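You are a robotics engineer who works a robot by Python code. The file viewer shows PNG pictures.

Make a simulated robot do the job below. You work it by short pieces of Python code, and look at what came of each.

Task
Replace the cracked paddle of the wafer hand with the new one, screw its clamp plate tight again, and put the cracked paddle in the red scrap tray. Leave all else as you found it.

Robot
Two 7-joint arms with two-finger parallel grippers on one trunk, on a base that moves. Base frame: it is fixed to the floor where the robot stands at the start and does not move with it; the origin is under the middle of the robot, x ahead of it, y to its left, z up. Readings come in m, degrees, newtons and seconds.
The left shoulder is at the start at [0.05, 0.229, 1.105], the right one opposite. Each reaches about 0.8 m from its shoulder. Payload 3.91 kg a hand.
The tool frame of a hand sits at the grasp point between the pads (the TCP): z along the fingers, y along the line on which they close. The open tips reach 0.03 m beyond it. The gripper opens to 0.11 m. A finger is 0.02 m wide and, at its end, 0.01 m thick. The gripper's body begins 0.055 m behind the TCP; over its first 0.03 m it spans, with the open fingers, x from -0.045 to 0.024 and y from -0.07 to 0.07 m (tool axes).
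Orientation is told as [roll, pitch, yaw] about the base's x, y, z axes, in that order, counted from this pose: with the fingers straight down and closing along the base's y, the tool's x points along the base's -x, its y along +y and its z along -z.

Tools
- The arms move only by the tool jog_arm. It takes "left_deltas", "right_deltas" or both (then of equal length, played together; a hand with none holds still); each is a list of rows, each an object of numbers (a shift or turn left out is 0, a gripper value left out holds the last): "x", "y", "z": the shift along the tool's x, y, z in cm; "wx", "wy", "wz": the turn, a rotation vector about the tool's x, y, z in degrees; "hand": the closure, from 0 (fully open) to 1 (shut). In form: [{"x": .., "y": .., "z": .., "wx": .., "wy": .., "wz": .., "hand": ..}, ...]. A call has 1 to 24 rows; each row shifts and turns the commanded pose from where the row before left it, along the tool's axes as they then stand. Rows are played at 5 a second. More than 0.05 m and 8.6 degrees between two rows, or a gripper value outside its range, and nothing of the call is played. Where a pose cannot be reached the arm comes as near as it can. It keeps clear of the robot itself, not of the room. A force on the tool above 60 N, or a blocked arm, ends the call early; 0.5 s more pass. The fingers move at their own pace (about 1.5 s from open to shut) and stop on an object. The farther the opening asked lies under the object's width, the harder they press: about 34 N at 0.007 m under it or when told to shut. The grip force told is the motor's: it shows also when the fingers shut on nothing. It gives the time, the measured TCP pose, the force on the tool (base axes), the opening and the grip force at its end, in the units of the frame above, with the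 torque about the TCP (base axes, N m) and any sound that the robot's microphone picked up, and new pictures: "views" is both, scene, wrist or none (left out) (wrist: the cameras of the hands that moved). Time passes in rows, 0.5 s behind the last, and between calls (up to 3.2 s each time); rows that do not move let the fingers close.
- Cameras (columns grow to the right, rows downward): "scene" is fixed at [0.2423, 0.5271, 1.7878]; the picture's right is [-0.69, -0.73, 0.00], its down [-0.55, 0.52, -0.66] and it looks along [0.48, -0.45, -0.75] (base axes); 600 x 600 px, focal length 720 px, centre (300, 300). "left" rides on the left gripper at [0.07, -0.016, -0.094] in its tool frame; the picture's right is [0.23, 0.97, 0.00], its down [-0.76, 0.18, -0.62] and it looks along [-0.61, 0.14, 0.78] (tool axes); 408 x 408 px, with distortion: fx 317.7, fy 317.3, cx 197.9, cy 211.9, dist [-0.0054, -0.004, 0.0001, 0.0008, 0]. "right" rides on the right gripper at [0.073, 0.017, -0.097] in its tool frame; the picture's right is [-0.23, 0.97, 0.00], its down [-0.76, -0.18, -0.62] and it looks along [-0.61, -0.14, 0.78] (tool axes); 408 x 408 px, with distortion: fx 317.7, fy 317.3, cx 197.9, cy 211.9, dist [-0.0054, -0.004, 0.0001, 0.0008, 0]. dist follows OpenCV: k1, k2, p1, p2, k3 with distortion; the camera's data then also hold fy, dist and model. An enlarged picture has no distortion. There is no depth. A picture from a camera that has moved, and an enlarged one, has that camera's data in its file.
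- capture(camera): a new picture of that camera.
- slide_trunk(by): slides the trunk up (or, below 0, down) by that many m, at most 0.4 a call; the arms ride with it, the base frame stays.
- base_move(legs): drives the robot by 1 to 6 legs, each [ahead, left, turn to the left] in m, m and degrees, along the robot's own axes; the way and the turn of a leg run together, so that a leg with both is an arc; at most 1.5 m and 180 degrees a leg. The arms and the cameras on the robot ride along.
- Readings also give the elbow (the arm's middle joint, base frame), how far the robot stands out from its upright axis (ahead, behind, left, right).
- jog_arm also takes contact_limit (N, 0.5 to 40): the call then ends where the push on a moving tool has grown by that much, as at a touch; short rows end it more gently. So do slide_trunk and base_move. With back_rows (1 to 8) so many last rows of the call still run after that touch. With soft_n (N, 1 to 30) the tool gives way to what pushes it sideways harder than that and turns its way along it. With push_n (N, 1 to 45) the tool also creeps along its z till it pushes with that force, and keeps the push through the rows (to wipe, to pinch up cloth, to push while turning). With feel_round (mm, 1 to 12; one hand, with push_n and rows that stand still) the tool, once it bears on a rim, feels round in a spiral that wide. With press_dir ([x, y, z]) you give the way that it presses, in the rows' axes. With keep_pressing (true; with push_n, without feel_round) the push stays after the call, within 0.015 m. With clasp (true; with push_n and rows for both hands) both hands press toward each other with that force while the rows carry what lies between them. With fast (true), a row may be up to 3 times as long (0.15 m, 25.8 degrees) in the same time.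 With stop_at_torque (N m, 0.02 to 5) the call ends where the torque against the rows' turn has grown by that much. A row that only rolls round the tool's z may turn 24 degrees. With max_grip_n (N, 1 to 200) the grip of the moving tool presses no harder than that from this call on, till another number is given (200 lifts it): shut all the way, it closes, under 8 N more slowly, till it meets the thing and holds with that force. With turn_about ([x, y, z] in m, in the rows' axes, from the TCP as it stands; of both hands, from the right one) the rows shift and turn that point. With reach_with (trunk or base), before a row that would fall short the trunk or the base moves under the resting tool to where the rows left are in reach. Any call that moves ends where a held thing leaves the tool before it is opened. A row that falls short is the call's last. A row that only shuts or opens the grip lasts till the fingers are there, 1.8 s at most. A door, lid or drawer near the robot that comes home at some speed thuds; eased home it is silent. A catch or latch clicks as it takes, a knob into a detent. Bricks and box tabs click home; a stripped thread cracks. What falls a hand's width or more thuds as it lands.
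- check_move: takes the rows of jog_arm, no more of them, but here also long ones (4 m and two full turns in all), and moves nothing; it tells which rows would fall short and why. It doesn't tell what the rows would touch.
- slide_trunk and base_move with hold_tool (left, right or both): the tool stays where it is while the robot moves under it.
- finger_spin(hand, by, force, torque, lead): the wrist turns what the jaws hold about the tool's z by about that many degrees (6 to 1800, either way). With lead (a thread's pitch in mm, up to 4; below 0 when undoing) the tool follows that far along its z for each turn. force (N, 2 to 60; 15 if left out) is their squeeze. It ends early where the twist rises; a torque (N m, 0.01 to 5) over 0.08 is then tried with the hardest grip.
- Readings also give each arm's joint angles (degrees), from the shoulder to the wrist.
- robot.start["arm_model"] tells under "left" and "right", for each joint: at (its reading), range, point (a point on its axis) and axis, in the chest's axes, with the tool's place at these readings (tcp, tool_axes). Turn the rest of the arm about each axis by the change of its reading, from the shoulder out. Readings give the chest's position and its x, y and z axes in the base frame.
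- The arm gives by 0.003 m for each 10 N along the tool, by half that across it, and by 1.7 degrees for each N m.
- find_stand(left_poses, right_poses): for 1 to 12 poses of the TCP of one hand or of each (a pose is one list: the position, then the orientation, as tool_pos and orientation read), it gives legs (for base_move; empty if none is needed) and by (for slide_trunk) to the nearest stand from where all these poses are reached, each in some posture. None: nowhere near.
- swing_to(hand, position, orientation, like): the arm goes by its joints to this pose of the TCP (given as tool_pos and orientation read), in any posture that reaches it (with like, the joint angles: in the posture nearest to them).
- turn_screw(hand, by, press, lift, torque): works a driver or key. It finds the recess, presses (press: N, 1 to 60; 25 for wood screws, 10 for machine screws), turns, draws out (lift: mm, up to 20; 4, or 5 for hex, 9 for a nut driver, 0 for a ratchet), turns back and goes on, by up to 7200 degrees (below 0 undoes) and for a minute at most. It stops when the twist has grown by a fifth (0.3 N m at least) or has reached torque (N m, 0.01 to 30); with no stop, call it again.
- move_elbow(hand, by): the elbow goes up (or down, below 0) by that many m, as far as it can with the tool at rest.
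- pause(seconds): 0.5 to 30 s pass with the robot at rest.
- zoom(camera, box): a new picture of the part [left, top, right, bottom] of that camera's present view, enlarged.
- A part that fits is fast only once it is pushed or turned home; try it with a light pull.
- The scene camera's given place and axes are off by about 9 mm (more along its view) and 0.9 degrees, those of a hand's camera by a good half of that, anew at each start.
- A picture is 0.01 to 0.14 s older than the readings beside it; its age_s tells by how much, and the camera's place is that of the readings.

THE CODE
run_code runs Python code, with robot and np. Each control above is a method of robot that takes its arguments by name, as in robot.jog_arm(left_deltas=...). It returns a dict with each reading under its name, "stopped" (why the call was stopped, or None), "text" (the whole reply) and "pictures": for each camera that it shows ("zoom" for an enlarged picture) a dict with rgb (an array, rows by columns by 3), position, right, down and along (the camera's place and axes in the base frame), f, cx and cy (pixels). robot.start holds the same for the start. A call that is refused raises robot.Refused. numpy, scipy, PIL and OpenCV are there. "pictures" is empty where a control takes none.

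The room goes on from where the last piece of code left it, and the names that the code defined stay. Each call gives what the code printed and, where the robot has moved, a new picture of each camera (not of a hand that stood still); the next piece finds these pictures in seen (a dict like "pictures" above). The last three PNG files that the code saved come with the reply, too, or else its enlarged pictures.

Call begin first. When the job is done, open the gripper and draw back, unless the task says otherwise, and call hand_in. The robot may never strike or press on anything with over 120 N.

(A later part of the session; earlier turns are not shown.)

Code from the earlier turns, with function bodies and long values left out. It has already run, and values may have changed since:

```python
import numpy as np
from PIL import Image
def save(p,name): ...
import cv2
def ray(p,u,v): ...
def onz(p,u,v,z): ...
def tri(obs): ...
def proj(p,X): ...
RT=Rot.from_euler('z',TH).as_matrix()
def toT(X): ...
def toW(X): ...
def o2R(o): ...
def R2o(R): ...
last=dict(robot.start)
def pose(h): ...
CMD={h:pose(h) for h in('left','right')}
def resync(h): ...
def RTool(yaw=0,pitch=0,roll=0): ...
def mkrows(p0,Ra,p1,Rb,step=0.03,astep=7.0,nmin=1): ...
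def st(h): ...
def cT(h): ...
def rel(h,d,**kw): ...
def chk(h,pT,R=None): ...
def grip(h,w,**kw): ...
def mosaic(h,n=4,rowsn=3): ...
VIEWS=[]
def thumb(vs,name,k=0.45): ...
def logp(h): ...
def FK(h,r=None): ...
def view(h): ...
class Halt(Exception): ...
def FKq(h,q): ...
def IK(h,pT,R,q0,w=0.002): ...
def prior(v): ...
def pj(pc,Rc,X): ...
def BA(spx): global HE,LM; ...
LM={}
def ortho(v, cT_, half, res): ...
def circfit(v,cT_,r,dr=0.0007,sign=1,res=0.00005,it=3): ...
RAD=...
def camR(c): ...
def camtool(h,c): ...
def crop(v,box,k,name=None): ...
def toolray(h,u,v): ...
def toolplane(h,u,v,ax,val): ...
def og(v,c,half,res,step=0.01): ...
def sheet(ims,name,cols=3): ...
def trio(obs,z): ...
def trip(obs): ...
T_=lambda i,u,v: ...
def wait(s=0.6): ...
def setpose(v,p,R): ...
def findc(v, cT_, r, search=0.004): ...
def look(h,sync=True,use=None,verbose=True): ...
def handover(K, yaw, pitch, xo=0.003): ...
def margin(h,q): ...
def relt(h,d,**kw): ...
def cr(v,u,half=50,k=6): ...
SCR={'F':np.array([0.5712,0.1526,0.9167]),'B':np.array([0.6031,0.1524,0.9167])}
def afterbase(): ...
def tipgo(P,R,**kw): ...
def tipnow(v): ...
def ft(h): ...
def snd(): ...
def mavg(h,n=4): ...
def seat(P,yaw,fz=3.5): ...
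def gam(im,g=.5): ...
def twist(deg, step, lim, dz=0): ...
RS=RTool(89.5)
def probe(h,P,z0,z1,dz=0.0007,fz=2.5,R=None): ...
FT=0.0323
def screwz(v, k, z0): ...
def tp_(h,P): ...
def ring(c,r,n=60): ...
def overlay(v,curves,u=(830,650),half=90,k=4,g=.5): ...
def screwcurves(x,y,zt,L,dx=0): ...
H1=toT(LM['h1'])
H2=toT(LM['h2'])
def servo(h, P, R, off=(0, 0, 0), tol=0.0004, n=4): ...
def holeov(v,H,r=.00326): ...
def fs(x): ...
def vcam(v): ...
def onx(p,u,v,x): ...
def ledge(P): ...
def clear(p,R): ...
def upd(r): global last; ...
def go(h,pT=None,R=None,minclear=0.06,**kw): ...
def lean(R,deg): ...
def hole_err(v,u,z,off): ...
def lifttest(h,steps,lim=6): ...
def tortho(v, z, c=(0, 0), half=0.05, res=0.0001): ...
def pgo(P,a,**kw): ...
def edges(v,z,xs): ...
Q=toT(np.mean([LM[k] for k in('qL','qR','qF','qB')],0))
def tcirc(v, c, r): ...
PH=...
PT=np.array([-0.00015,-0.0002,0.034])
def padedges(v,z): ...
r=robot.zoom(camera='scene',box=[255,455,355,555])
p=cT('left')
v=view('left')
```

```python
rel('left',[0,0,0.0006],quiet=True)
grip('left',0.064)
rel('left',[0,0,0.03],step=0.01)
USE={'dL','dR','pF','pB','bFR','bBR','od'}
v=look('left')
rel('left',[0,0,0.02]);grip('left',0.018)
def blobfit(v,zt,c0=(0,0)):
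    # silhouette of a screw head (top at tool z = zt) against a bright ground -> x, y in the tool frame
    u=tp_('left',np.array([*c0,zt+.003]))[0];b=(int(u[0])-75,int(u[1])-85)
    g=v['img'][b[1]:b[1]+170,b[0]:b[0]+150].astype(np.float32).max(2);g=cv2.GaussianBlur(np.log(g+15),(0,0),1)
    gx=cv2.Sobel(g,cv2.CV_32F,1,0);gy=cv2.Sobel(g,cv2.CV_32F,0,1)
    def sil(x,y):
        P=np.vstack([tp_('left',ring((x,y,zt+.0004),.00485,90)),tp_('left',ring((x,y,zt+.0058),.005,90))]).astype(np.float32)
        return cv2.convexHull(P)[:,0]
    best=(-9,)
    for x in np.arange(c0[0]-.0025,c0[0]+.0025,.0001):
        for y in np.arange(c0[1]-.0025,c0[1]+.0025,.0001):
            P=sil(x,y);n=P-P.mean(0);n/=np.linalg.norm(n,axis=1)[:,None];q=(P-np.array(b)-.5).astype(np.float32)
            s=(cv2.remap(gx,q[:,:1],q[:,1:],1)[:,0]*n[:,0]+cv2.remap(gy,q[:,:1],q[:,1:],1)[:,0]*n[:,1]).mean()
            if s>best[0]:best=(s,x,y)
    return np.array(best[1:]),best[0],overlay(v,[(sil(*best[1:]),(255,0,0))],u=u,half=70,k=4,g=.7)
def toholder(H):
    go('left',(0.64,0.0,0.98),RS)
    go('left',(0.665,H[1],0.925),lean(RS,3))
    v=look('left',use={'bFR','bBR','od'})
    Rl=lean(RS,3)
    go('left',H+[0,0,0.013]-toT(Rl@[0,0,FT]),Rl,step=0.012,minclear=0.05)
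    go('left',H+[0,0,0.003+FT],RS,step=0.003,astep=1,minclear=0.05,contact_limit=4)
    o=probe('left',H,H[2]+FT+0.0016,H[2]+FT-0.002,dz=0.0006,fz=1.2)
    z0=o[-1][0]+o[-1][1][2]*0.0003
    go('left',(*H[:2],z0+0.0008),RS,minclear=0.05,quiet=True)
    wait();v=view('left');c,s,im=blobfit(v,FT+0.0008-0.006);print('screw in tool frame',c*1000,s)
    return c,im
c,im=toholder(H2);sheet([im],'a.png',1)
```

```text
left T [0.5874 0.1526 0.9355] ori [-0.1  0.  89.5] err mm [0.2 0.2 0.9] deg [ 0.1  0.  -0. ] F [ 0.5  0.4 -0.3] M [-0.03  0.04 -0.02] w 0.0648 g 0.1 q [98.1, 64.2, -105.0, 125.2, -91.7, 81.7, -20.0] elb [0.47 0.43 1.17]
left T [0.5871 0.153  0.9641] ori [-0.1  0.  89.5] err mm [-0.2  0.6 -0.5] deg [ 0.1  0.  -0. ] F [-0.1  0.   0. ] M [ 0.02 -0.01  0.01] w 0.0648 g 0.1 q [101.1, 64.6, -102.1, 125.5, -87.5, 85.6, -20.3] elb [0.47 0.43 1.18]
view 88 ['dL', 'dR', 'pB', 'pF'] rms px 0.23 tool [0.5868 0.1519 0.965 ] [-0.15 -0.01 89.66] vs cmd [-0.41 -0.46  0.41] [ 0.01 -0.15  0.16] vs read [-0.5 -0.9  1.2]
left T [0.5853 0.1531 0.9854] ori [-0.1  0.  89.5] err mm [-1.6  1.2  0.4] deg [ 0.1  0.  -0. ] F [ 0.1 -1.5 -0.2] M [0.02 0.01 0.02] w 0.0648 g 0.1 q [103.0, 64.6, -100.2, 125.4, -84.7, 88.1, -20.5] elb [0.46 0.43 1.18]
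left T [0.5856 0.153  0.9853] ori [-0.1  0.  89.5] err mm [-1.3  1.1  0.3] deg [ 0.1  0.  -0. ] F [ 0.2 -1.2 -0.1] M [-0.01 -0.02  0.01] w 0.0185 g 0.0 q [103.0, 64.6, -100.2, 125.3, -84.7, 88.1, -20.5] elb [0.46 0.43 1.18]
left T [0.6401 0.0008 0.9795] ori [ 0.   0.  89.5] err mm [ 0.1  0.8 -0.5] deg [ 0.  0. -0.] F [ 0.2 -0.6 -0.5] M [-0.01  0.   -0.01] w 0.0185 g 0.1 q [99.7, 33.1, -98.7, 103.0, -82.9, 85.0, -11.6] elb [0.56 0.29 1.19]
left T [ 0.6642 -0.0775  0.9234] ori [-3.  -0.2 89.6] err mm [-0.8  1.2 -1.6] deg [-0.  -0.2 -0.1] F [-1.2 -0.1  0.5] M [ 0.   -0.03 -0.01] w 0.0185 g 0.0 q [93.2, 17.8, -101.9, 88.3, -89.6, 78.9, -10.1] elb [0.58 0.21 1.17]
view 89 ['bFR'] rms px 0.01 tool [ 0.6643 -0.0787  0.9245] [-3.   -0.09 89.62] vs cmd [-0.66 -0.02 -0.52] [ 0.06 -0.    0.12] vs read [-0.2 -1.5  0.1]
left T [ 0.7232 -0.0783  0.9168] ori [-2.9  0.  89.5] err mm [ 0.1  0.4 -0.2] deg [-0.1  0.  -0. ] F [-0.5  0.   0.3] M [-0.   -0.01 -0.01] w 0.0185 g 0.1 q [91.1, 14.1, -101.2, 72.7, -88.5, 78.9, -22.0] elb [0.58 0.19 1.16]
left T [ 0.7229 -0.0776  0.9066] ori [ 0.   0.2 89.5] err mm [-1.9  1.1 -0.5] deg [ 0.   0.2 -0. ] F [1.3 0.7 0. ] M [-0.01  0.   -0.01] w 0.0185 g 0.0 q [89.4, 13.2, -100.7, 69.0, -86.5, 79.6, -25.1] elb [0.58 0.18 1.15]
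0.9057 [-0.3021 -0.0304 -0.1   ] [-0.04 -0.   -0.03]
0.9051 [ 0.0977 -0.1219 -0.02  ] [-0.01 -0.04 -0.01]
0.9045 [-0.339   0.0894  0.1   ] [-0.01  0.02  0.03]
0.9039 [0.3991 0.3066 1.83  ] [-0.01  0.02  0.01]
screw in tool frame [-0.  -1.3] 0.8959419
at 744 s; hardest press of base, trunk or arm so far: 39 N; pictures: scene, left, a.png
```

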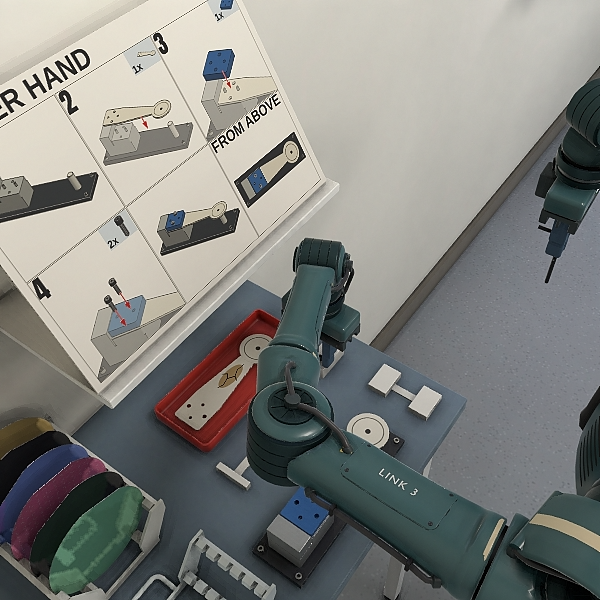

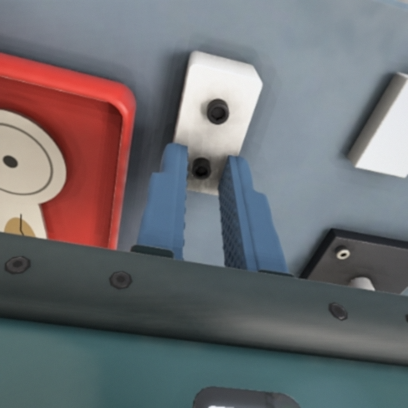

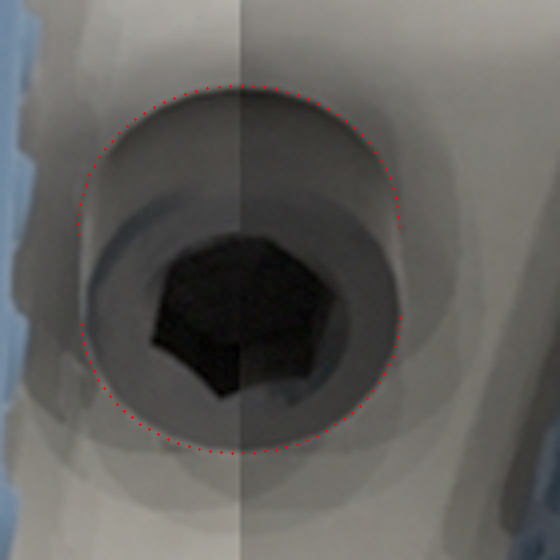

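```python
SZ=FT+0.0008   # underside of the head in the tool frame
STP=np.array([0,0,SZ+0.018])
def pull(c):
    relt('left',[c[0],c[1],0],minclear=0.05)
    grip('left',0.0,max_grip_n=20);wait();st('left')
    assert 0.007<last['left_width']<0.011
    t0=toT(CMD['left'][0]+CMD['left'][1]@STP)
    for d,a in[(0.002,0),(0.005,0.5),(0.009,1.2),(0.013,2),(0.016,2.8),(0.019,3.6),(0.0215,5)]:
        R=lean(RS,a);go('left',t0+[0,0,d]-toT(R@STP),R,quiet=True,minclear=0.046,check=False);F,M=ft('left');print(d,np.round(F,1),round(clear(*CMD['left']),4))
        if np.linalg.norm(F)>5:raise Halt('force')
    rel('left',[-0.06,0,0],step=0.012)
    go('left',(0.645,-0.05,0.98),RS)
pull(c)
def hover(k):
    P=np.array([*SCR[k][:2],0.9107])
    go('left',(0.61,0.10,0.99),RS)
    go('left',P+[0,0,0.02]-toT(RS@STP),RS)
    v=look('left',use={'dL','dR','pF','pB'})
    return P,v
P,v=hover('B')
sheet([overlay(v,screwcurves(0,0,SZ-.006,.018))],'a.png',1)
```

```text
left T [ 0.7263 -0.0787  0.9053] ori [ 0.   0.2 89.5] err mm [ 0.2 -0.   0.1] deg [ 0.   0.2 -0. ] F [0.1 0.7 0.4] M [ 0.01 -0.   -0.03] w 0.0185 g 0.0 q [89.2, 13.0, -100.7, 68.4, -86.6, 79.4, -25.4] elb [0.58 0.18 1.15]
left T [ 0.7262 -0.0788  0.9054] ori [ 0.   0.2 89.5] err mm [ 0.1 -0.1  0.2] deg [ 0.   0.2 -0. ] F [-0.8  0.5 -0.5] M [-0.01 -0.02  0.  ] w 0.0084 g 20.2 q [89.2, 13.0, -100.7, 68.4, -86.6, 79.5, -25.4] elb [0.58 0.18 1.15]
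left T [ 0.7262 -0.0788  0.9054] ori [ 0.   0.2 89.5] err mm [ 0.1 -0.1  0.2] deg [ 0.   0.2 -0. ] F [ 0.2 -0.  -0.2] M [-0.   -0.01  0.  ] w 0.0084 g 20.8 q [89.2, 13.0, -100.7, 68.4, -86.6, 79.4, -25.4] elb [0.58 0.18 1.15]
0.002 [0.3 0.5 0.7] 0.0535
0.005 [-0.3 -0.3  0.6] 0.052
0.009 [ 0.8 -0.1  0.6] 0.0504
0.013 [0.3 0.  0.6] 0.0497
0.016 [-0.8 -0.6 -0.5] 0.0501
0.019 [ 0.2  0.2 -0.1] 0.051
0.0215 [0.3 0.3 0. ] 0.0547
left T [ 0.6615 -0.0766  0.9271] ori [-4.7 -0.2 89.5] err mm [-0.2  2.   0.6] deg [-0.3 -0.2  0. ] F [-0.5 -0.7 -0.1] M [ 0.    0.   -0.02] w 0.0084 g 20.6 q [93.3, 18.4, -101.7, 90.6, -91.6, 78.8, -8.1] elb [0.58 0.21 1.17]
left T [ 0.645  -0.049   0.9808] ori [ 0.1  0.1 89.6] err mm [-0.   1.   0.8] deg [-0.1  0.1 -0.1] F [0.4 0.4 0.1] M [-0.02  0.01  0.01] w 0.0084 g 20.3 q [99.3, 24.1, -98.7, 95.5, -81.9, 84.4, -10.3] elb [0.57 0.24 1.2 ]
left T [0.6112 0.1005 0.9905] ori [ 0.1  0.1 89.5] err mm [1.2 0.5 0.5] deg [-0.1  0.1  0. ] F [ 0.3 -0.3 -1. ] M [-0.01 -0.07 -0.01] w 0.0084 g 20.5 q [102.0, 53.0, -99.5, 117.9, -83.5, 86.8, -16.7] elb [0.51 0.38 1.19]
left T [0.6031 0.1541 0.9828] ori [ 0.1  0.1 89.5] err mm [0.  1.7 1. ] deg [-0.1  0.1  0. ] F [ 0.3 -0.3  0.6] M [ 0.05 -0.02  0.03] w 0.0084 g 20.4 q [101.4, 63.6, -100.0, 121.8, -85.5, 87.7, -23.1] elb [0.47 0.42 1.19]
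view 91 ['dR', 'pB', 'pF'] rms px 0.19 tool [0.6032 0.1536 0.9823] [ 0.06  0.   89.63] vs cmd [0.08 1.21 0.46] [-0.    0.06  0.13] vs read [-0.2 -0.4 -0.4]
at 755 s; hardest press of base, trunk or arm so far: 39 N; pictures: scene, left, a.png
```

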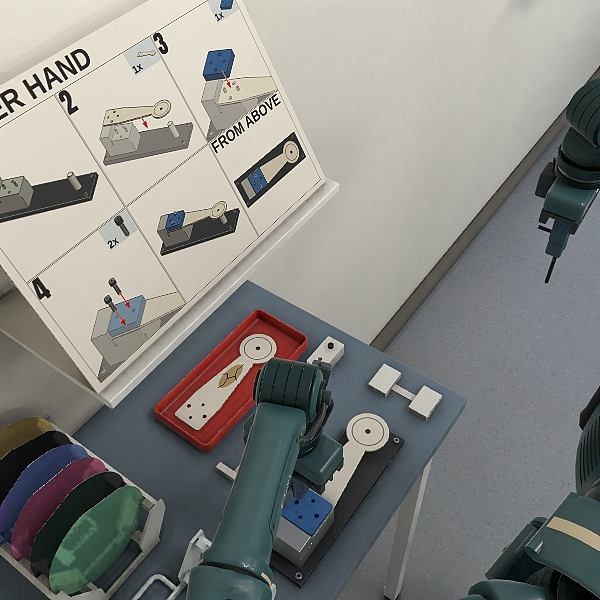

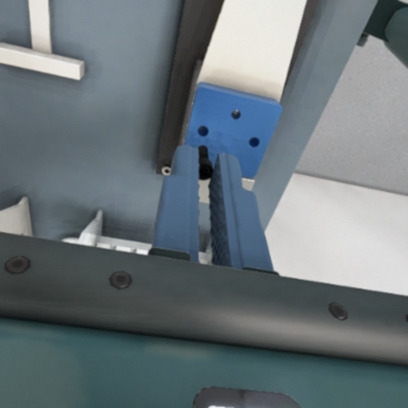

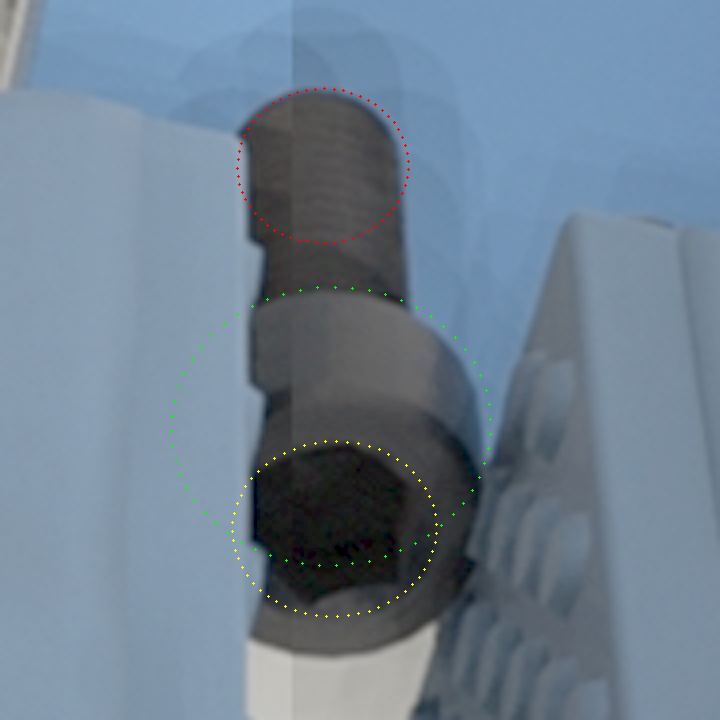

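```python
USE={'dL','dR','pF','pB'}
ST2=STP+[-0.00005,-0.00025,0]
v=servo('left',P+[0,0,0.004],RS,ST2,tol=.0003,n=3)
sheet([holeov(v,P,.0033)],'a.png',1)
p=cT('left');print(p)
o=probe('left',p,p[2]-0.003,0.9555,dz=0.0015,fz=1.5)
if o[-1][1][2]<1.5: o=probe('left',p,0.9535,0.9435,dz=0.001,fz=1.5)
```

```text
servo ['dR', 'pF'] err mm [-0.06 -0.19 -0.79] ori [ 0.09  0.01 89.62]
[0.6028 0.1522 0.965 ]
0.962 [-0.0854  0.2827 -0.23  ] [0.   0.02 0.  ]
0.9605 [ 0.0722 -0.0963 -0.39  ] [ 0.01 -0.02  0.04]
0.959 [-0.0575 -0.1822  0.22  ] [-0.04  0.02  0.  ]
0.9575 [0.0165 0.2314 0.11  ] [-0.04  0.02 -0.01]
0.956 [0.061  0.0488 0.02  ] [-0.01  0.   -0.02]
0.9535 [-0.0289  0.159  -0.27  ] [ 0.03  0.01 -0.02]
0.9525 [0.0261 0.1784 0.09  ] [ 0.03 -0.01  0.01]
0.9515 [ 0.3686 -0.0444 -0.07  ] [ 0.04 -0.02 -0.01]
0.9505 [0.2156 0.5582 0.72  ] [ 0.06 -0.01  0.  ]
0.9495 [0.218 0.67  0.08 ] [ 0.02 -0.01  0.02]
0.9485 [0.9657 0.8342 0.11  ] [-0.   -0.07 -0.04]
0.9475 [0.9898 1.0028 0.41  ] [ 0.   -0.03  0.01]
0.9465 [0.3874 0.9009 4.54  ] [0.05 0.02 0.02]
at 769 s; hardest press of base, trunk or arm so far: 39 N; pictures: scene, left, a.png
```

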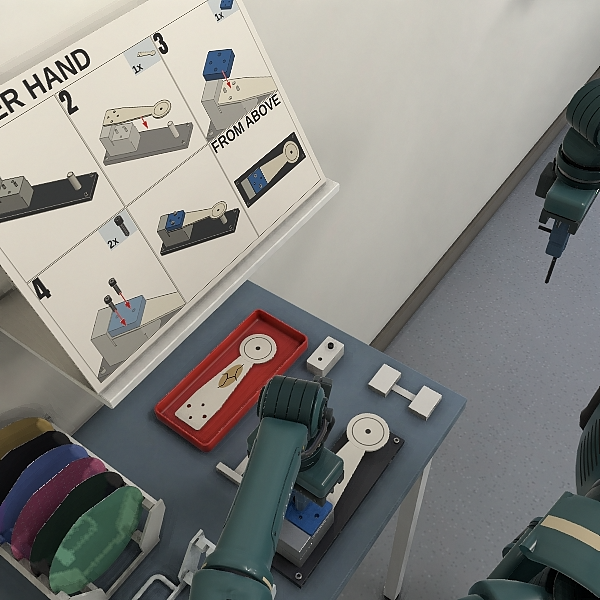

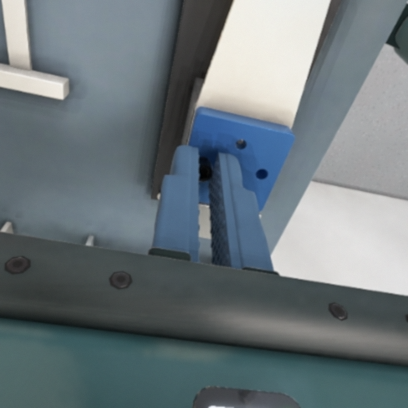

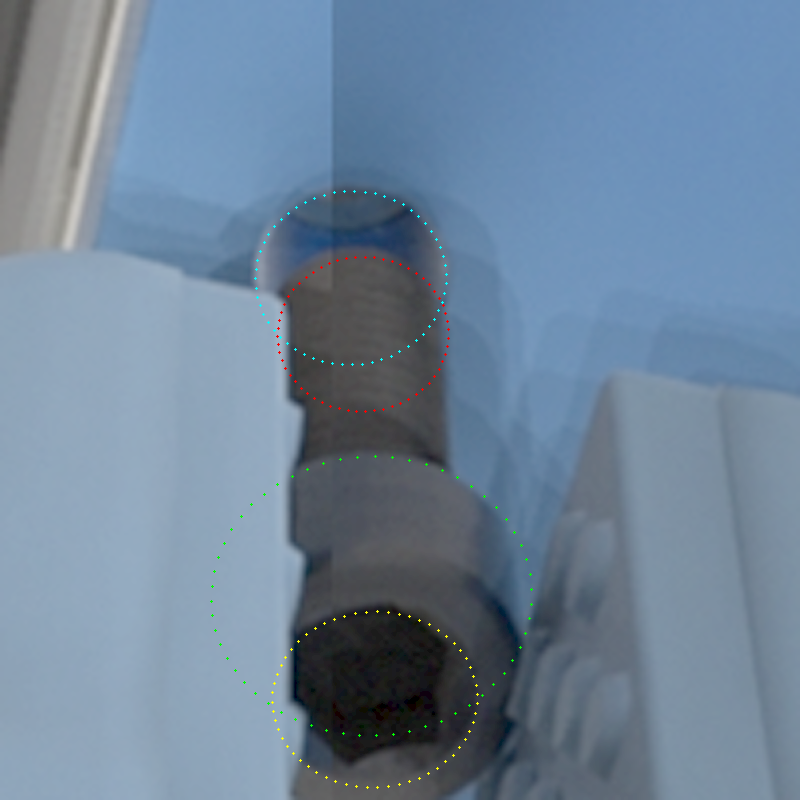

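```python
go('left',(p[0]+0.0001,p[1]+0.0002,0.9472),RS)
r=upd(robot.finger_spin(hand='left',by=720,lead=1.0,force=15));print(r['stopped'],snd(),r['time_s']);st('left')
r=upd(robot.move_elbow(hand='left',by=0.10))
resync('left')
v=look('left');print(screwz(v,'B',0.919))
Image.fromarray(gam(v['img'][400:900,600:1200],.7)).save('a.png')
```

```text
left T [0.603  0.1503 0.9494] ori [ 0.1 -0.2 89.5] err mm [ 0.1 -2.1  2.2] deg [-0.1 -0.2 -0. ] F [0.2 1.2 2.1] M [ 0.01 -0.01 -0.03] w 0.0084 g 20.3 q [97.1, 63.0, -101.8, 121.7, -90.1, 83.8, -22.3] elb [0.48 0.42 1.17]
None ['hardest press of base, trunk or arm so far: 39 N', 'stops so far: 1', 'fingers rolled: 720.0', 'strokes: 6'] 811.8
left T [0.602  0.1521 0.9467] ori [ 0.1 -0.3 88.6] err mm [-0.9 -0.2 -0.5] deg [-0.1 -0.3  0.9] F [ 1.  -0.6  0.1] M [-0.01  0.03 -0.05] w 0.0157 g 0.1 q [63.2, 61.0, -62.5, 121.7, -98.9, 99.9, -24.6] elb [0.47 0.42 1.09]
view 93 ['dR', 'pB', 'pF'] rms px 11.02 tool [0.6041 0.1514 0.9487] [ 0.16 -0.24 88.3 ] vs cmd [ 2.04 -0.82  2.09] [-0.06  0.06 -0.3 ] vs read [ 1.8 -0.8  2.3]
(array([0.6032, 0.1524, 0.9188]), np.float64(0.00299906268452173), 5.202205051887496e-05)
at 814 s; hardest press of base, trunk or arm so far: 39 N; pictures: scene, left, a.png
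```

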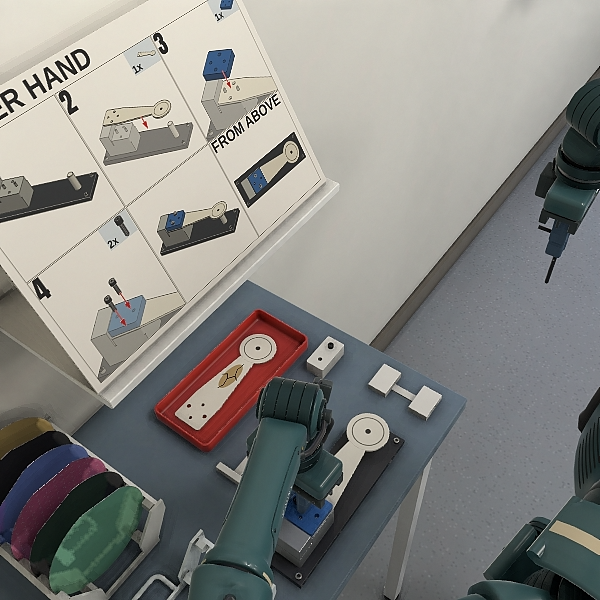

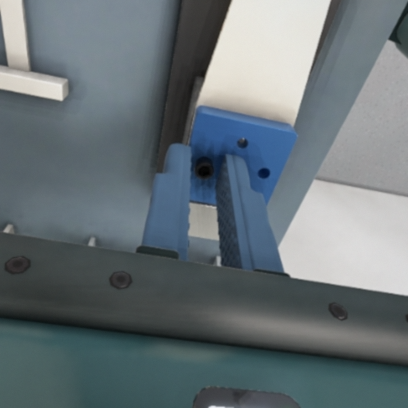

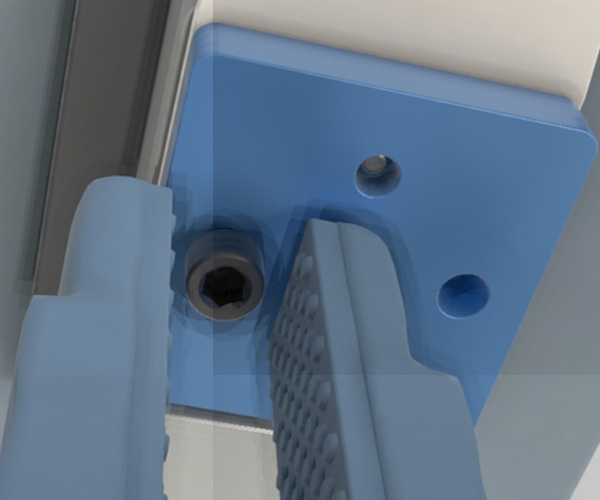

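```python
resync('left');USE={'dL','dR','pF'}
rel('left',[0,0,0.025],step=0.01)
v=look('left');zb=screwz(v,'B',0.919);print(zb)
sheet([gam(og(v,(*SCR['B'][:2],zb[0][2]),0.01,0.00004,0.002))],'a.png',1)
```

```text
left T [0.6027 0.1542 0.9726] ori [-0.  -0.2 88.6] err mm [0.4 2.1 1.2] deg [0.1 0.1 0. ] F [0.1 0.7 0.8] M [0.   0.01 0.  ] w 0.0157 g 0.1 q [106.5, 62.8, -106.8, 121.7, -84.7, 84.6, -24.0] elb [0.47 0.42 1.19]
view 94 ['dR', 'pF'] rms px 0.15 tool [0.6035 0.1538 0.9716] [ 0.08 -0.3  88.66] vs cmd [1.3  1.58 0.19] [-0.   -0.02  0.06] vs read [ 0.9 -0.5 -0.6]
(array([0.6029, 0.1523, 0.9173]), np.float64(0.0032938759615566463), 3.603705421004806e-05)
at 816 s; hardest press of base, trunk or arm so far: 39 N; pictures: scene, left, a.png
```

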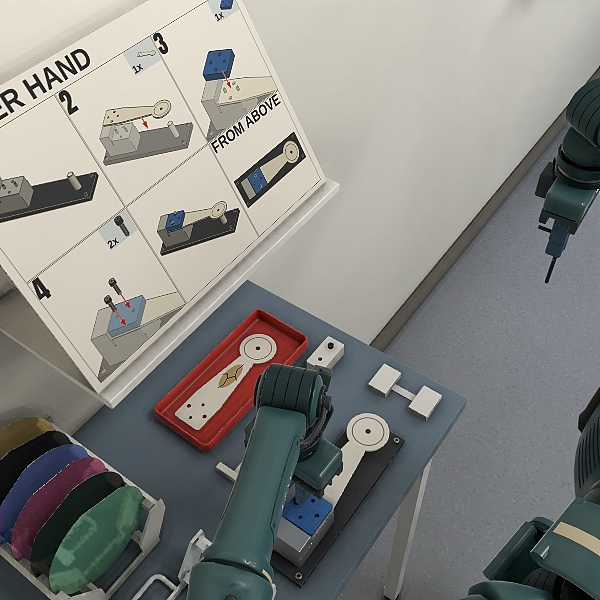

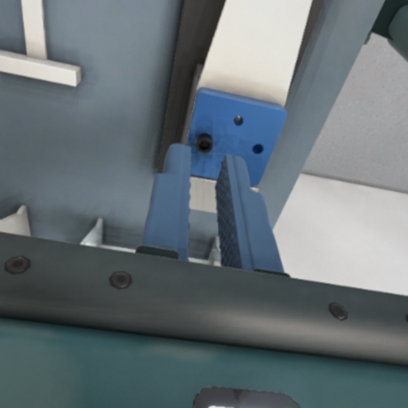

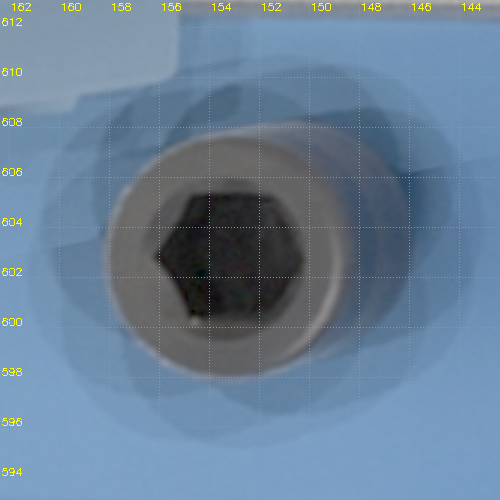

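```python
def headz(v,k):
    c=SCR[k];u=pj(*v['C'],toW(c))[0];b=(int(u[0])-80,int(u[1])-80)
    g=v['img'][b[1]:b[1]+160,b[0]:b[0]+160].astype(np.float32);g=cv2.GaussianBlur(np.log(g[...,2]+10)-np.log(g[...,0]+10),(0,0),1)
    gx=cv2.Sobel(g,cv2.CV_32F,1,0);gy=cv2.Sobel(g,cv2.CV_32F,0,1);out=[]
    d=c[:2]-toT(v['C'][0])[:2];d/=np.linalg.norm(d)
    for z in np.arange(0.915,0.924,0.00005):
        Pw=ring((c[0],c[1],z-0.0004),.0049,90);m=((Pw[:,:2]-c[:2])@d)>0.002
        P=pj(*v['C'],Pw@RT.T);n=P-P.mean(0);n/=np.linalg.norm(n,axis=1)[:,None];q=(P-np.array(b)-.5).astype(np.float32)
        s=(cv2.remap(gx,q[:,:1],q[:,1:],1)[:,0]*n[:,0]+cv2.remap(gy,q[:,:1],q[:,1:],1)[:,0]*n[:,1])[m].mean();out.append((s,z))
    return round(max(out)[1],5)
print('as found',[headz(VIEWS[i],k) for i in(9,11,13,14) for k in 'FB'],'after 110deg',headz(VIEWS[31],'B'),headz(VIEWS[43],'B'),'2.3 turns',headz(VIEWS[45],'B'),'now',headz(v,'B'))
```

```text
as found [np.float64(0.9164), np.float64(0.9162), np.float64(0.9166), np.float64(0.91625), np.float64(0.91655), np.float64(0.91635), np.float64(0.9165), np.float64(0.91635)] after 110deg 0.91665 0.9164 2.3 turns 0.9187 now 0.9194
at 816 s; hardest press of base, trunk or arm so far: 39 N; pictures: none, as the robot has not moved
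```

```python
CMD['left']=(v['tool'][0],v['tool'][1])
v=servo('left',(*SCR['B'][:2],0.952),RS,tol=.0004,n=3)
go('left',(*SCR['B'][:2],0.9467),RS,step=0.003,contact_limit=4)
r=upd(robot.finger_spin(hand='left',by=900,lead=1.0,force=15));print(r['stopped'],snd(),r['time_s']);st('left')
r=upd(robot.move_elbow(hand='left',by=0.10))
resync('left')
rel('left',[0,0,0.025],step=0.01)
v=look('left');print(headz(v,'B'));CMD['left']=(v['tool'][0],v['tool'][1])
sheet([gam(og(v,(*SCR['B'][:2],0.917),0.01,0.00004,0.002))],'a.png',1)
```

```text
servo ['dR', 'pF'] err mm [-0.65 -0.56 -0.73] ori [ 0.18  0.32 89.43]
servo ['dR', 'pF'] err mm [0.65 0.45 0.11] ori [ 0.19  0.31 89.43]
servo ['dR', 'pF'] err mm [-0.23 -0.16  0.1 ] ori [ 0.19  0.31 89.42]
left T [0.6039 0.1523 0.9472] ori [ 0.1  0.4 89.4] err mm [ 0.8 -0.1  0.5] deg [-0.1  0.4  0.1] F [-0.2  0.1 -0.3] M [-0.03  0.03  0.01] w 0.0157 g 0.1 q [103.1, 62.7, -108.0, 121.7, -87.9, 81.2, -22.9] elb [0.47 0.42 1.18]
None ['hardest press of base, trunk or arm so far: 39 N', 'stops so far: 1', 'fingers rolled: 900.0', 'strokes: 7'] 873.1
left T [0.6024 0.1521 0.9458] ori [-0.   1.1 89.2] err mm [-0.7 -0.3 -0.9] deg [-0.   1.1  0.3] F [-0.2  0.1 -0.5] M [-0.01  0.02  0.  ] w 0.0159 g 0.2 q [60.7, 61.0, -58.6, 121.9, -98.7, 100.6, -24.6] elb [0.47 0.42 1.08]
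left T [0.6038 0.1528 0.9713] ori [-0.   1.1 89.2] err mm [1.5 0.6 0.7] deg [-0.   0.   0.1] F [-0.3  0.3  0.8] M [0.   0.01 0.03] w 0.0159 g 0.1 q [100.0, 64.2, -100.7, 121.8, -86.8, 85.3, -23.8] elb [0.47 0.42 1.18]
view 98 ['dR', 'pF'] rms px 0.19 tool [0.6038 0.1535 0.9701] [-0.02  1.1  89.26] vs cmd [ 1.42  1.3  -0.48] [-0.   -0.02 -0.04] vs read [-0.2  0.8 -1. ]
0.91695
at 876 s; hardest press of base, trunk or arm so far: 39 N; pictures: scene, a.png
```

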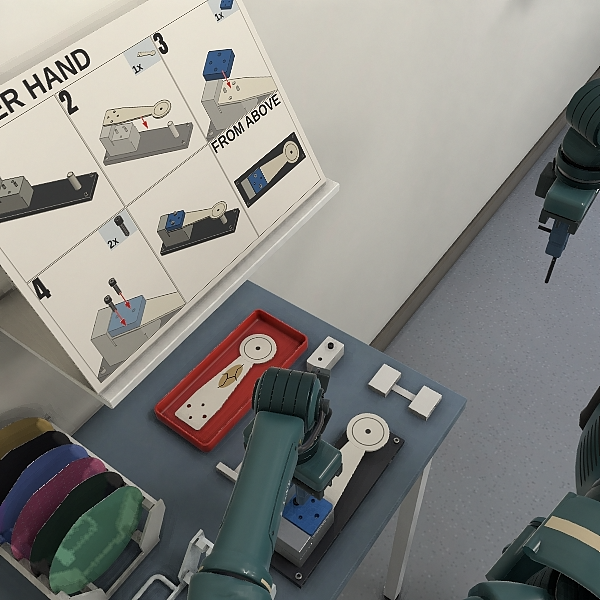

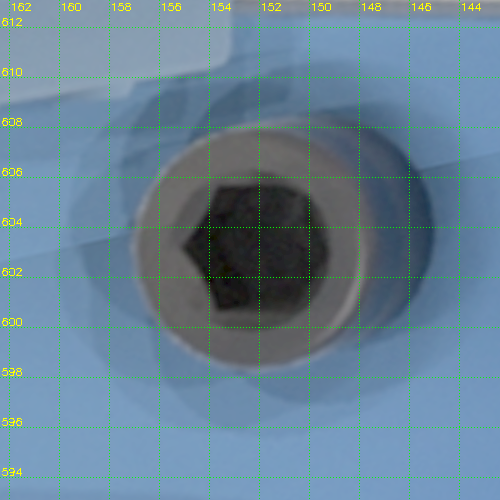

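```python
rel('left',[0,0,0.015]);grip('left',0.018)
c,im=toholder(H1);sheet([im],'a.png',1)
```

```text
left T [0.6017 0.1512 0.9867] ori [-0.1  1.1 89.2] err mm [-2.  -2.3  1.6] deg [ 0.1 -0.   0.1] F [-0.9  0.3  0.9] M [-0.01 -0.04  0.  ] w 0.0159 g 0.1 q [101.5, 64.1, -99.3, 121.9, -84.9, 87.2, -23.6] elb [0.47 0.43 1.18]
left T [0.6019 0.1512 0.9866] ori [-0.1  1.1 89.2] err mm [-1.8 -2.2  1.5] deg [ 0.1 -0.   0.1] F [-0.1  0.7  0.2] M [0. 0. 0.] w 0.0178 g 0.1 q [101.5, 64.1, -99.3, 121.9, -84.9, 87.2, -23.7] elb [0.47 0.43 1.18]
left T [ 0.6405 -0.0015  0.9777] ori [ 0.2  0.  89.5] err mm [ 0.5 -1.5 -2.3] deg [-0.2  0.  -0. ] F [-0.4 -0.2  0.8] M [ 0.02 -0.    0.  ] w 0.0178 g 0.0 q [98.0, 33.2, -97.8, 102.9, -84.1, 85.3, -11.6] elb [0.56 0.29 1.19]
left T [ 0.6644 -0.1082  0.924 ] ori [-2.8 -0.4 89.5] err mm [-0.6  0.4 -1. ] deg [-0.2 -0.4  0. ] F [ 0.3 -0.1  0.3] M [0.02 0.01 0.  ] w 0.0178 g 0.1 q [92.5, 12.3, -101.0, 83.1, -89.2, 79.8, -9.9] elb [0.58 0.18 1.16]
view 99 ['bFR'] rms px 0.02 tool [ 0.6635 -0.109   0.9247] [-2.98 -0.2  89.53] vs cmd [-1.55 -0.35 -0.34] [0.17 0.02 0.03] vs read [-1.1 -0.9  0.9]
left T [ 0.7216 -0.1088  0.9172] ori [-2.7 -0.3 89.6] err mm [-1.2 -0.2  0.1] deg [-0.3 -0.3 -0.1] F [ 0.9  0.6 -0.1] M [-0.04  0.01 -0.01] w 0.0178 g 0.1 q [90.4, 8.4, -100.4, 66.8, -88.3, 79.8, -22.2] elb [0.58 0.16 1.16]
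left T [ 0.7234 -0.1085  0.9084] ori [ 0.1 -0.1 89.5] err mm [-1.1  0.1  1.3] deg [-0.1 -0.1 -0. ] F [0.  0.1 0.1] M [-0.02  0.02  0.01] w 0.0178 g 0.1 q [88.7, 7.2, -99.9, 62.6, -86.5, 80.6, -25.5] elb [0.58 0.15 1.15]
0.9057 [-0.191   0.3654 -0.2   ] [-0.05  0.03  0.02]
0.9051 [-0.1108  0.3083  0.31  ] [-0.05  0.    0.02]
0.9045 [ 0.4068  0.2438 -0.3   ] [-0.02  0.   -0.01]
0.9039 [-0.331   0.1286  1.06  ] [ 0.02  0.02 -0.02]
0.9033 [0.4586 0.4986 2.22  ] [-0.03  0.01  0.  ]
screw in tool frame [-1.6 -0.6] 0.9940805
at 890 s; hardest press of base, trunk or arm so far: 39 N; pictures: scene, left, a.png
```

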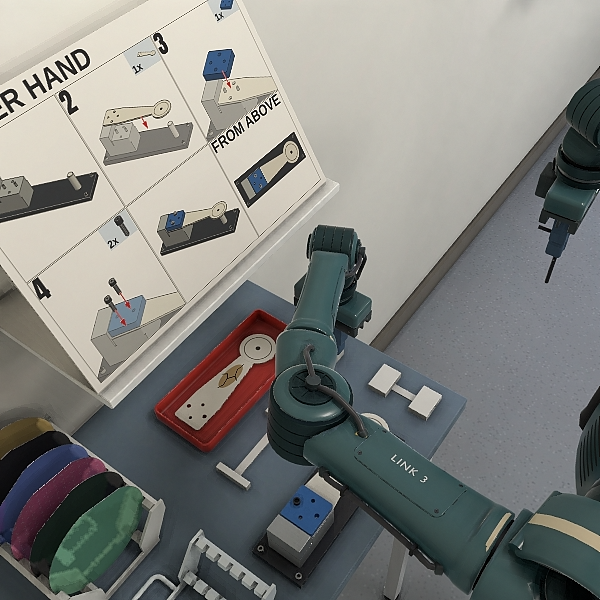

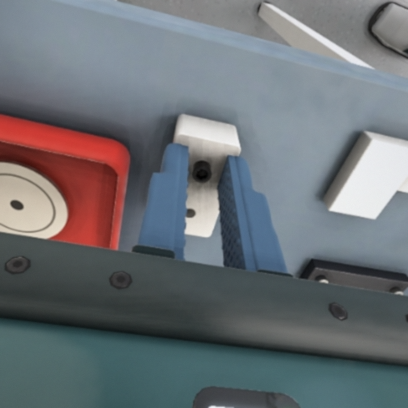

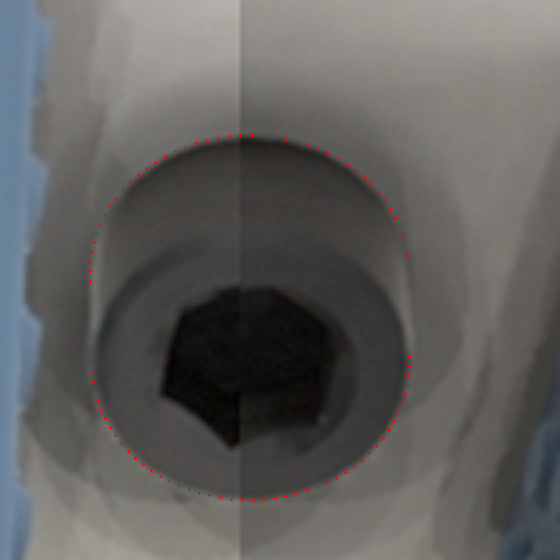

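```python
pull(c)
def hover(k):
    P=np.array([*SCR[k][:2],0.9107])
    go('left',(0.60,0.10,0.99),RS)
    go('left',P+[0,0,0.02]-toT(RS@STP),RS)
    v=look('left',use={'dL','dR','pF'})
    return P,v
P,v=hover('F')
sheet([overlay(v,screwcurves(0,0,SZ-.006,.018))],'a.png',1)
```

```text
left T [ 0.7248 -0.1067  0.9041] ori [-0.  -0.1 89.5] err mm [-0.4  0.3 -0.7] deg [ 0.  -0.1 -0. ] F [-0.1 -0.4  0.3] M [ 0.02 -0.02 -0.01] w 0.0178 g 0.1 q [88.4, 7.4, -100.0, 62.7, -86.7, 80.3, -25.5] elb [0.58 0.15 1.14]
left T [ 0.7249 -0.1068  0.9041] ori [-0.  -0.1 89.5] err mm [-0.3  0.3 -0.7] deg [ 0.  -0.1 -0. ] F [ 0.4 -0.8  0.2] M [-0.04 -0.   -0.03] w 0.0085 g 21.3 q [88.4, 7.4, -100.1, 62.7, -86.7, 80.3, -25.5] elb [0.58 0.15 1.14]
left T [ 0.7249 -0.1068  0.9041] ori [-0.  -0.1 89.5] err mm [-0.3  0.3 -0.7] deg [ 0.  -0.1 -0. ] F [-0.2 -0.8 -0.4] M [0.04 0.   0.  ] w 0.0085 g 21.1 q [88.4, 7.4, -100.0, 62.7, -86.7, 80.3, -25.5] elb [0.58 0.15 1.14]
0.002 [-0.2  0.5  1.1] 0.0543
0.005 [-0.2  0.5 -0.4] 0.0529
0.009 [ 0.2 -0.2  0.7] 0.0514
0.013 [-0.1 -1.1 -0.4] 0.0507
0.016 [ 0.6 -0.4 -0.1] 0.0512
0.019 [ 0.8  0.4 -0.5] 0.052
0.0215 [-0.8 -0.6  0.1] 0.0558
left T [ 0.6603 -0.1064  0.9249] ori [-5.4 -0.1 89.5] err mm [-0.3  0.6 -1.2] deg [ 0.4 -0.1  0. ] F [0.1 1.  0.1] M [-0.02  0.02  0.02] w 0.0085 g 21.1 q [92.9, 13.1, -101.2, 86.1, -91.7, 79.2, -7.3] elb [0.58 0.18 1.17]
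left T [ 0.6445 -0.0504  0.9805] ori [-0.1  0.  89.4] err mm [-0.5 -0.4  0.5] deg [0.1 0.  0.1] F [-0.1  0.2  0.4] M [-0.01  0.02 -0.06] w 0.0085 g 21.0 q [97.6, 24.1, -97.0, 95.7, -83.6, 85.5, -9.7] elb [0.58 0.24 1.19]
left T [0.5989 0.0991 0.9894] ori [-0.1  0.  89.4] err mm [-1.1 -0.9 -0.6] deg [0.1 0.  0.1] F [ 0.4 -0.4  0. ] M [ 0.01 -0.   -0.01] w 0.0085 g 21.3 q [101.3, 53.6, -98.3, 120.4, -84.0, 87.4, -14.5] elb [0.51 0.39 1.19]
left T [0.5704 0.1531 0.9818] ori [-0.1  0.  89.4] err mm [-0.8  0.5  0. ] deg [0.1 0.  0.1] F [-0.5  0.2  0.3] M [-0.03 -0.04 -0.02] w 0.0085 g 21.0 q [104.2, 66.0, -101.6, 128.8, -84.7, 87.6, -18.5] elb [0.46 0.43 1.18]
view 101 ['dL', 'dR', 'pF'] rms px 0.39 tool [0.5711 0.1526 0.9815] [-0.04 -0.12 89.65] vs cmd [-0.07  0.01 -0.29] [ 0.12 -0.04  0.15] vs read [ 0.6 -0.1 -0.1]
at 901 s; hardest press of base, trunk or arm so far: 39 N; pictures: scene, left, a.png
```

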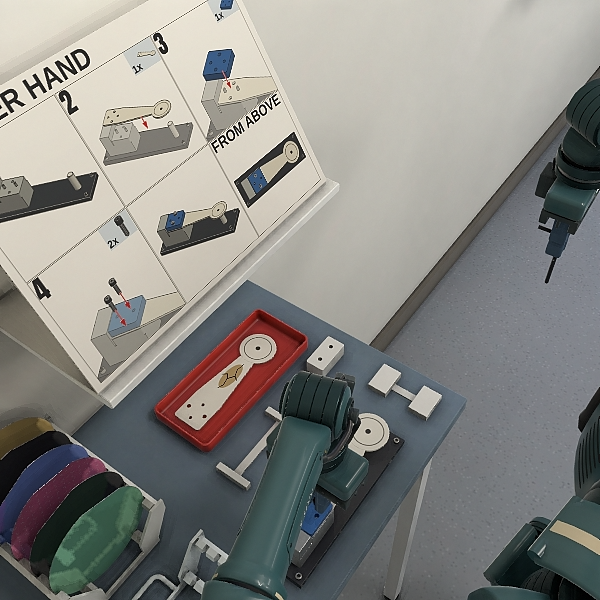

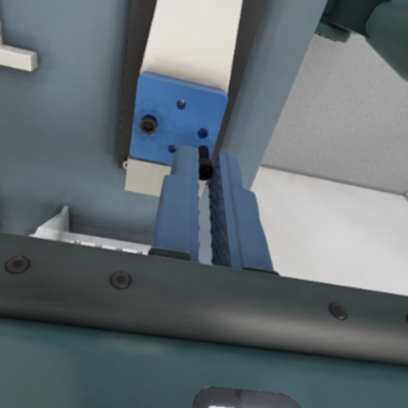

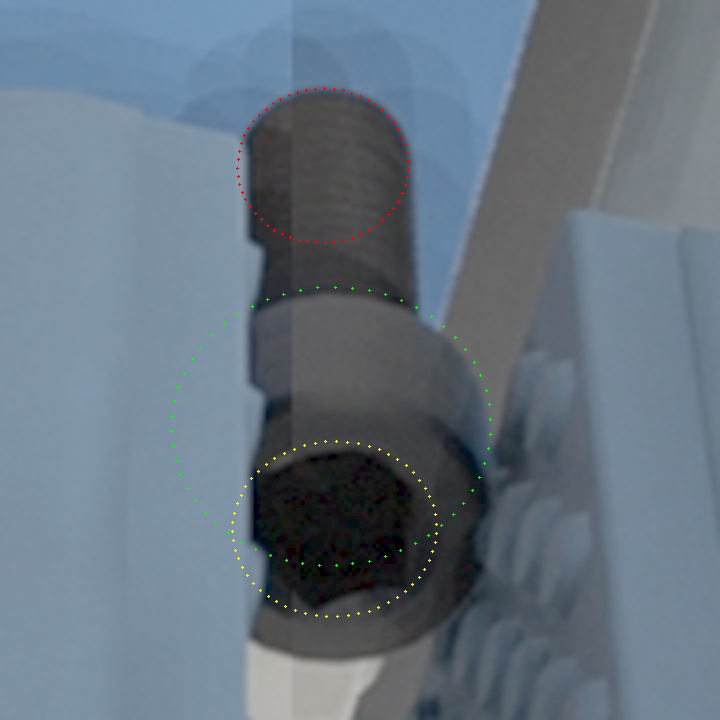

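```python
ST2=STP+[-0.0001,0.00005,0]
go('left',P+[0,0,0.010]-toT(RS@ST2),RS,step=0.005)
v=look('left',use={'dR','pF'})
go('left',P+[0,0,0.003]-toT(RS@ST2),RS,step=0.005)
v=look('left',use={'dR'},sync=False)
sheet([holeov(v,P,.0033)],'a.png',1)
p=cT('left');print(p)
o=probe('left',p,p[2]-0.002,0.9555,dz=0.0015,fz=1.5)
if o[-1][1][2]<1.5: o=probe('left',p,0.9535,0.9435,dz=0.001,fz=1.5)
```

```text
left T [0.5705 0.1516 0.9722] ori [-0.1 -0.1 89.4] err mm [-0.8 -0.9  0.4] deg [ 0.1 -0.1  0.1] F [ 0.7  0.8 -0.8] M [ 0.01 -0.01 -0.04] w 0.0085 g 21.2 q [103.0, 65.8, -102.2, 128.8, -86.2, 86.6, -18.4] elb [0.46 0.43 1.18]
view 102 ['dR'] rms px 0.01 tool [0.5713 0.1528 0.9722] [-0.01 -0.11 89.4 ] vs cmd [0.06 0.29 0.38] [ 0.11 -0.01 -0.1 ] vs read [0.9 1.1 0.1]
left T [0.5705 0.1513 0.9654] ori [ 0.  -0.1 89.4] err mm [-0.7 -1.2  0.6] deg [ 0.  -0.1  0.1] F [ 0.2 -0.6 -0.7] M [-0.01  0.   -0.01] w 0.0085 g 22.0 q [102.0, 65.6, -102.7, 128.9, -87.3, 85.8, -18.0] elb [0.46 0.43 1.18]
view 103 ['dR'] rms px 0.00 tool [0.5705 0.1516 0.9651] [ 0.  -0.1 89.4] vs cmd [-0.7  -0.93  0.28] [ 0.1  0.  -0.1] vs read [-0.1  0.3 -0.5]
[0.5712 0.1525 0.9648]
0.9628 [ 0.243  -0.0596  0.58  ] [ 0.02 -0.   -0.01]
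0.9613 [-0.3139 -0.0382  0.01  ] [-0.04  0.03 -0.01]
0.9598 [0.2025 0.7446 0.91  ] [ 0.01 -0.04 -0.01]
0.9583 [ 0.3885  0.0536 -0.55  ] [-0.01  0.03  0.01]
0.9568 [-0.2041 -0.0503 -0.08  ] [-0.02 -0.04  0.  ]
0.9535 [ 0.0507 -0.1021 -0.23  ] [ 0.02 -0.    0.06]
0.9525 [ 0.0721 -0.1473 -0.21  ] [-0.03  0.01 -0.02]
0.9515 [0.2151 0.4052 0.41  ] [ 0.05 -0.    0.  ]
0.9505 [0.1784 0.576  0.82  ] [ 0.06 -0.04 -0.01]
0.9495 [-0.0579  0.2669  0.14  ] [ 0.   -0.03  0.01]
0.9485 [0.0803 0.5449 0.07  ] [ 0.02  0.02 -0.04]
0.9475 [ 0.7531  0.5917 -0.17  ] [-0.01  0.01 -0.03]
0.9465 [0.7601 0.325  0.29  ] [-0.   -0.02  0.  ]
0.9455 [-1.2505  2.5811  3.09  ] [ 0.08  0.01 -0.01]
at 918 s; hardest press of base, trunk or arm so far: 39 N; pictures: scene, left, a.png
```

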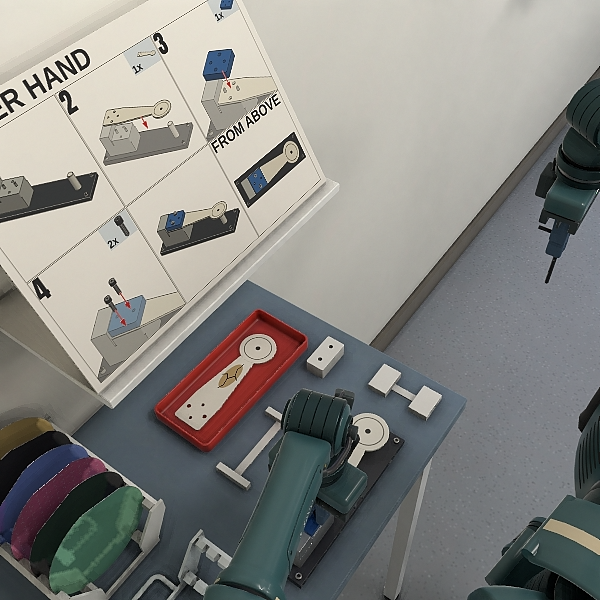

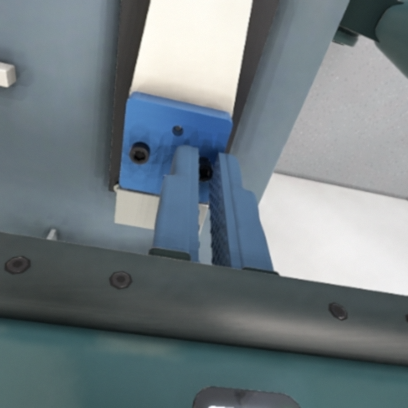

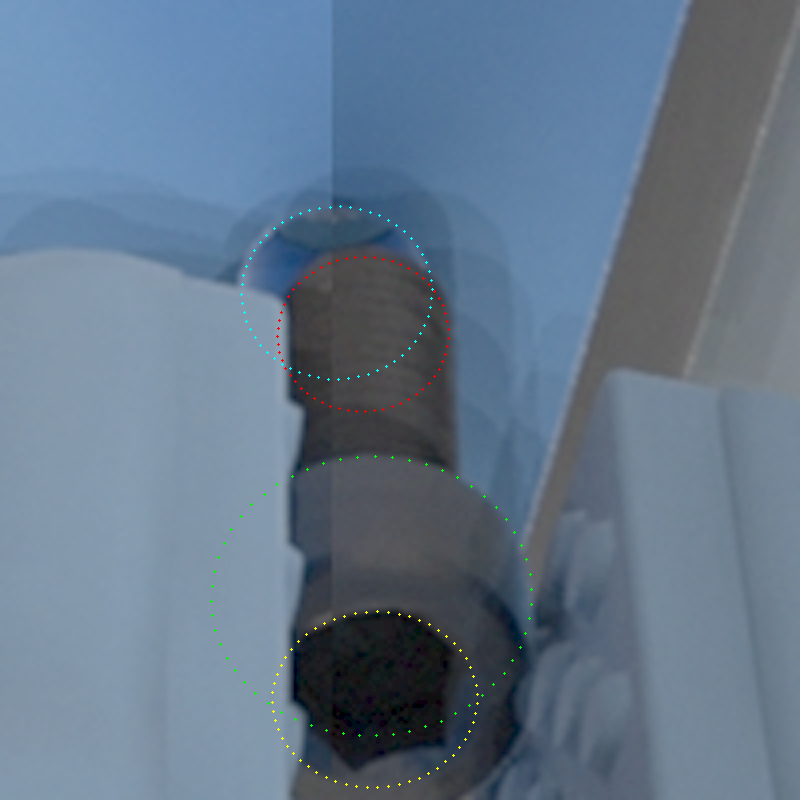

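```python
go('left',(p[0]+0.0002,p[1]+0.0006,0.9459),RS);wait();print(ft('left'))
r=upd(robot.finger_spin(hand='left',by=720,lead=1.0,force=15));print(r['stopped'],snd(),r['time_s']);st('left')
r=upd(robot.move_elbow(hand='left',by=0.10))
resync('left');USE={'dL','dR'}
rel('left',[0,0,0.025],step=0.01)
go('left',(0.587,0.1525,0.975),RS)
v=look('left');print(headz(v,'F'),headz(v,'B'));CMD['left']=(v['tool'][0],v['tool'][1])
Image.fromarray(gam(v['img'][300:800,550:1150],.7)).save('a.png')
```

```text
left T [0.5708 0.1527 0.9472] ori [ 0.  -0.2 89.6] err mm [-0.7 -0.4  1.3] deg [-0.  -0.2 -0.1] F [0.5 0.3 2. ] M [ 0.01 -0.    0.02] w 0.0085 g 21.2 q [99.7, 65.5, -103.8, 128.7, -90.0, 83.9, -17.9] elb [0.46 0.43 1.17]
(array([-0.1263,  0.9339,  2.67  ]), array([ 0.0334,  0.0136, -0.02  ]))
None ['hardest press of base, trunk or arm so far: 39 N', 'stops so far: 1', 'fingers rolled: 720.0', 'strokes: 6'] 961.2
left T [0.5703 0.1516 0.9468] ori [ 0.3 -0.4 88.7] err mm [-1.2 -1.5  0.9] deg [-0.3 -0.4  0.8] F [0.6 0.4 0.3] M [ 0.01  0.01 -0.01] w 0.0154 g 0.0 q [61.5, 63.1, -60.9, 128.6, -97.8, 100.8, -19.9] elb [0.46 0.43 1.08]
left T [0.5708 0.1524 0.971 ] ori [ 0.3 -0.4 88.7] err mm [ 0.7  0.6 -0.6] deg [0. 0. 0.] F [ 0.4  0.6 -0.6] M [-0.02  0.01  0.01] w 0.0154 g 0.1 q [101.0, 65.7, -101.4, 128.8, -87.3, 86.6, -18.9] elb [0.46 0.43 1.18]
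left T [0.5864 0.1533 0.9747] ori [-0.2 -0.1 89.7] err mm [-0.6  0.8 -0.3] deg [ 0.2 -0.1 -0.2] F [ 0.8 -0.3 -0.3] M [ 0.01 -0.    0.01] w 0.0154 g 0.1 q [100.8, 64.8, -100.8, 125.3, -86.9, 86.6, -20.5] elb [0.46 0.43 1.18]
view 104 ['dL', 'dR'] rms px 0.08 tool [0.5875 0.1529 0.9751] [-0.21 -0.1  89.66] vs cmd [0.5  0.43 0.07] [ 0.1  -0.21  0.16] vs read [ 1.1 -0.4  0.2]
0.9198 0.91705
at 965 s; hardest press of base, trunk or arm so far: 39 N; pictures: scene, left, a.png
```

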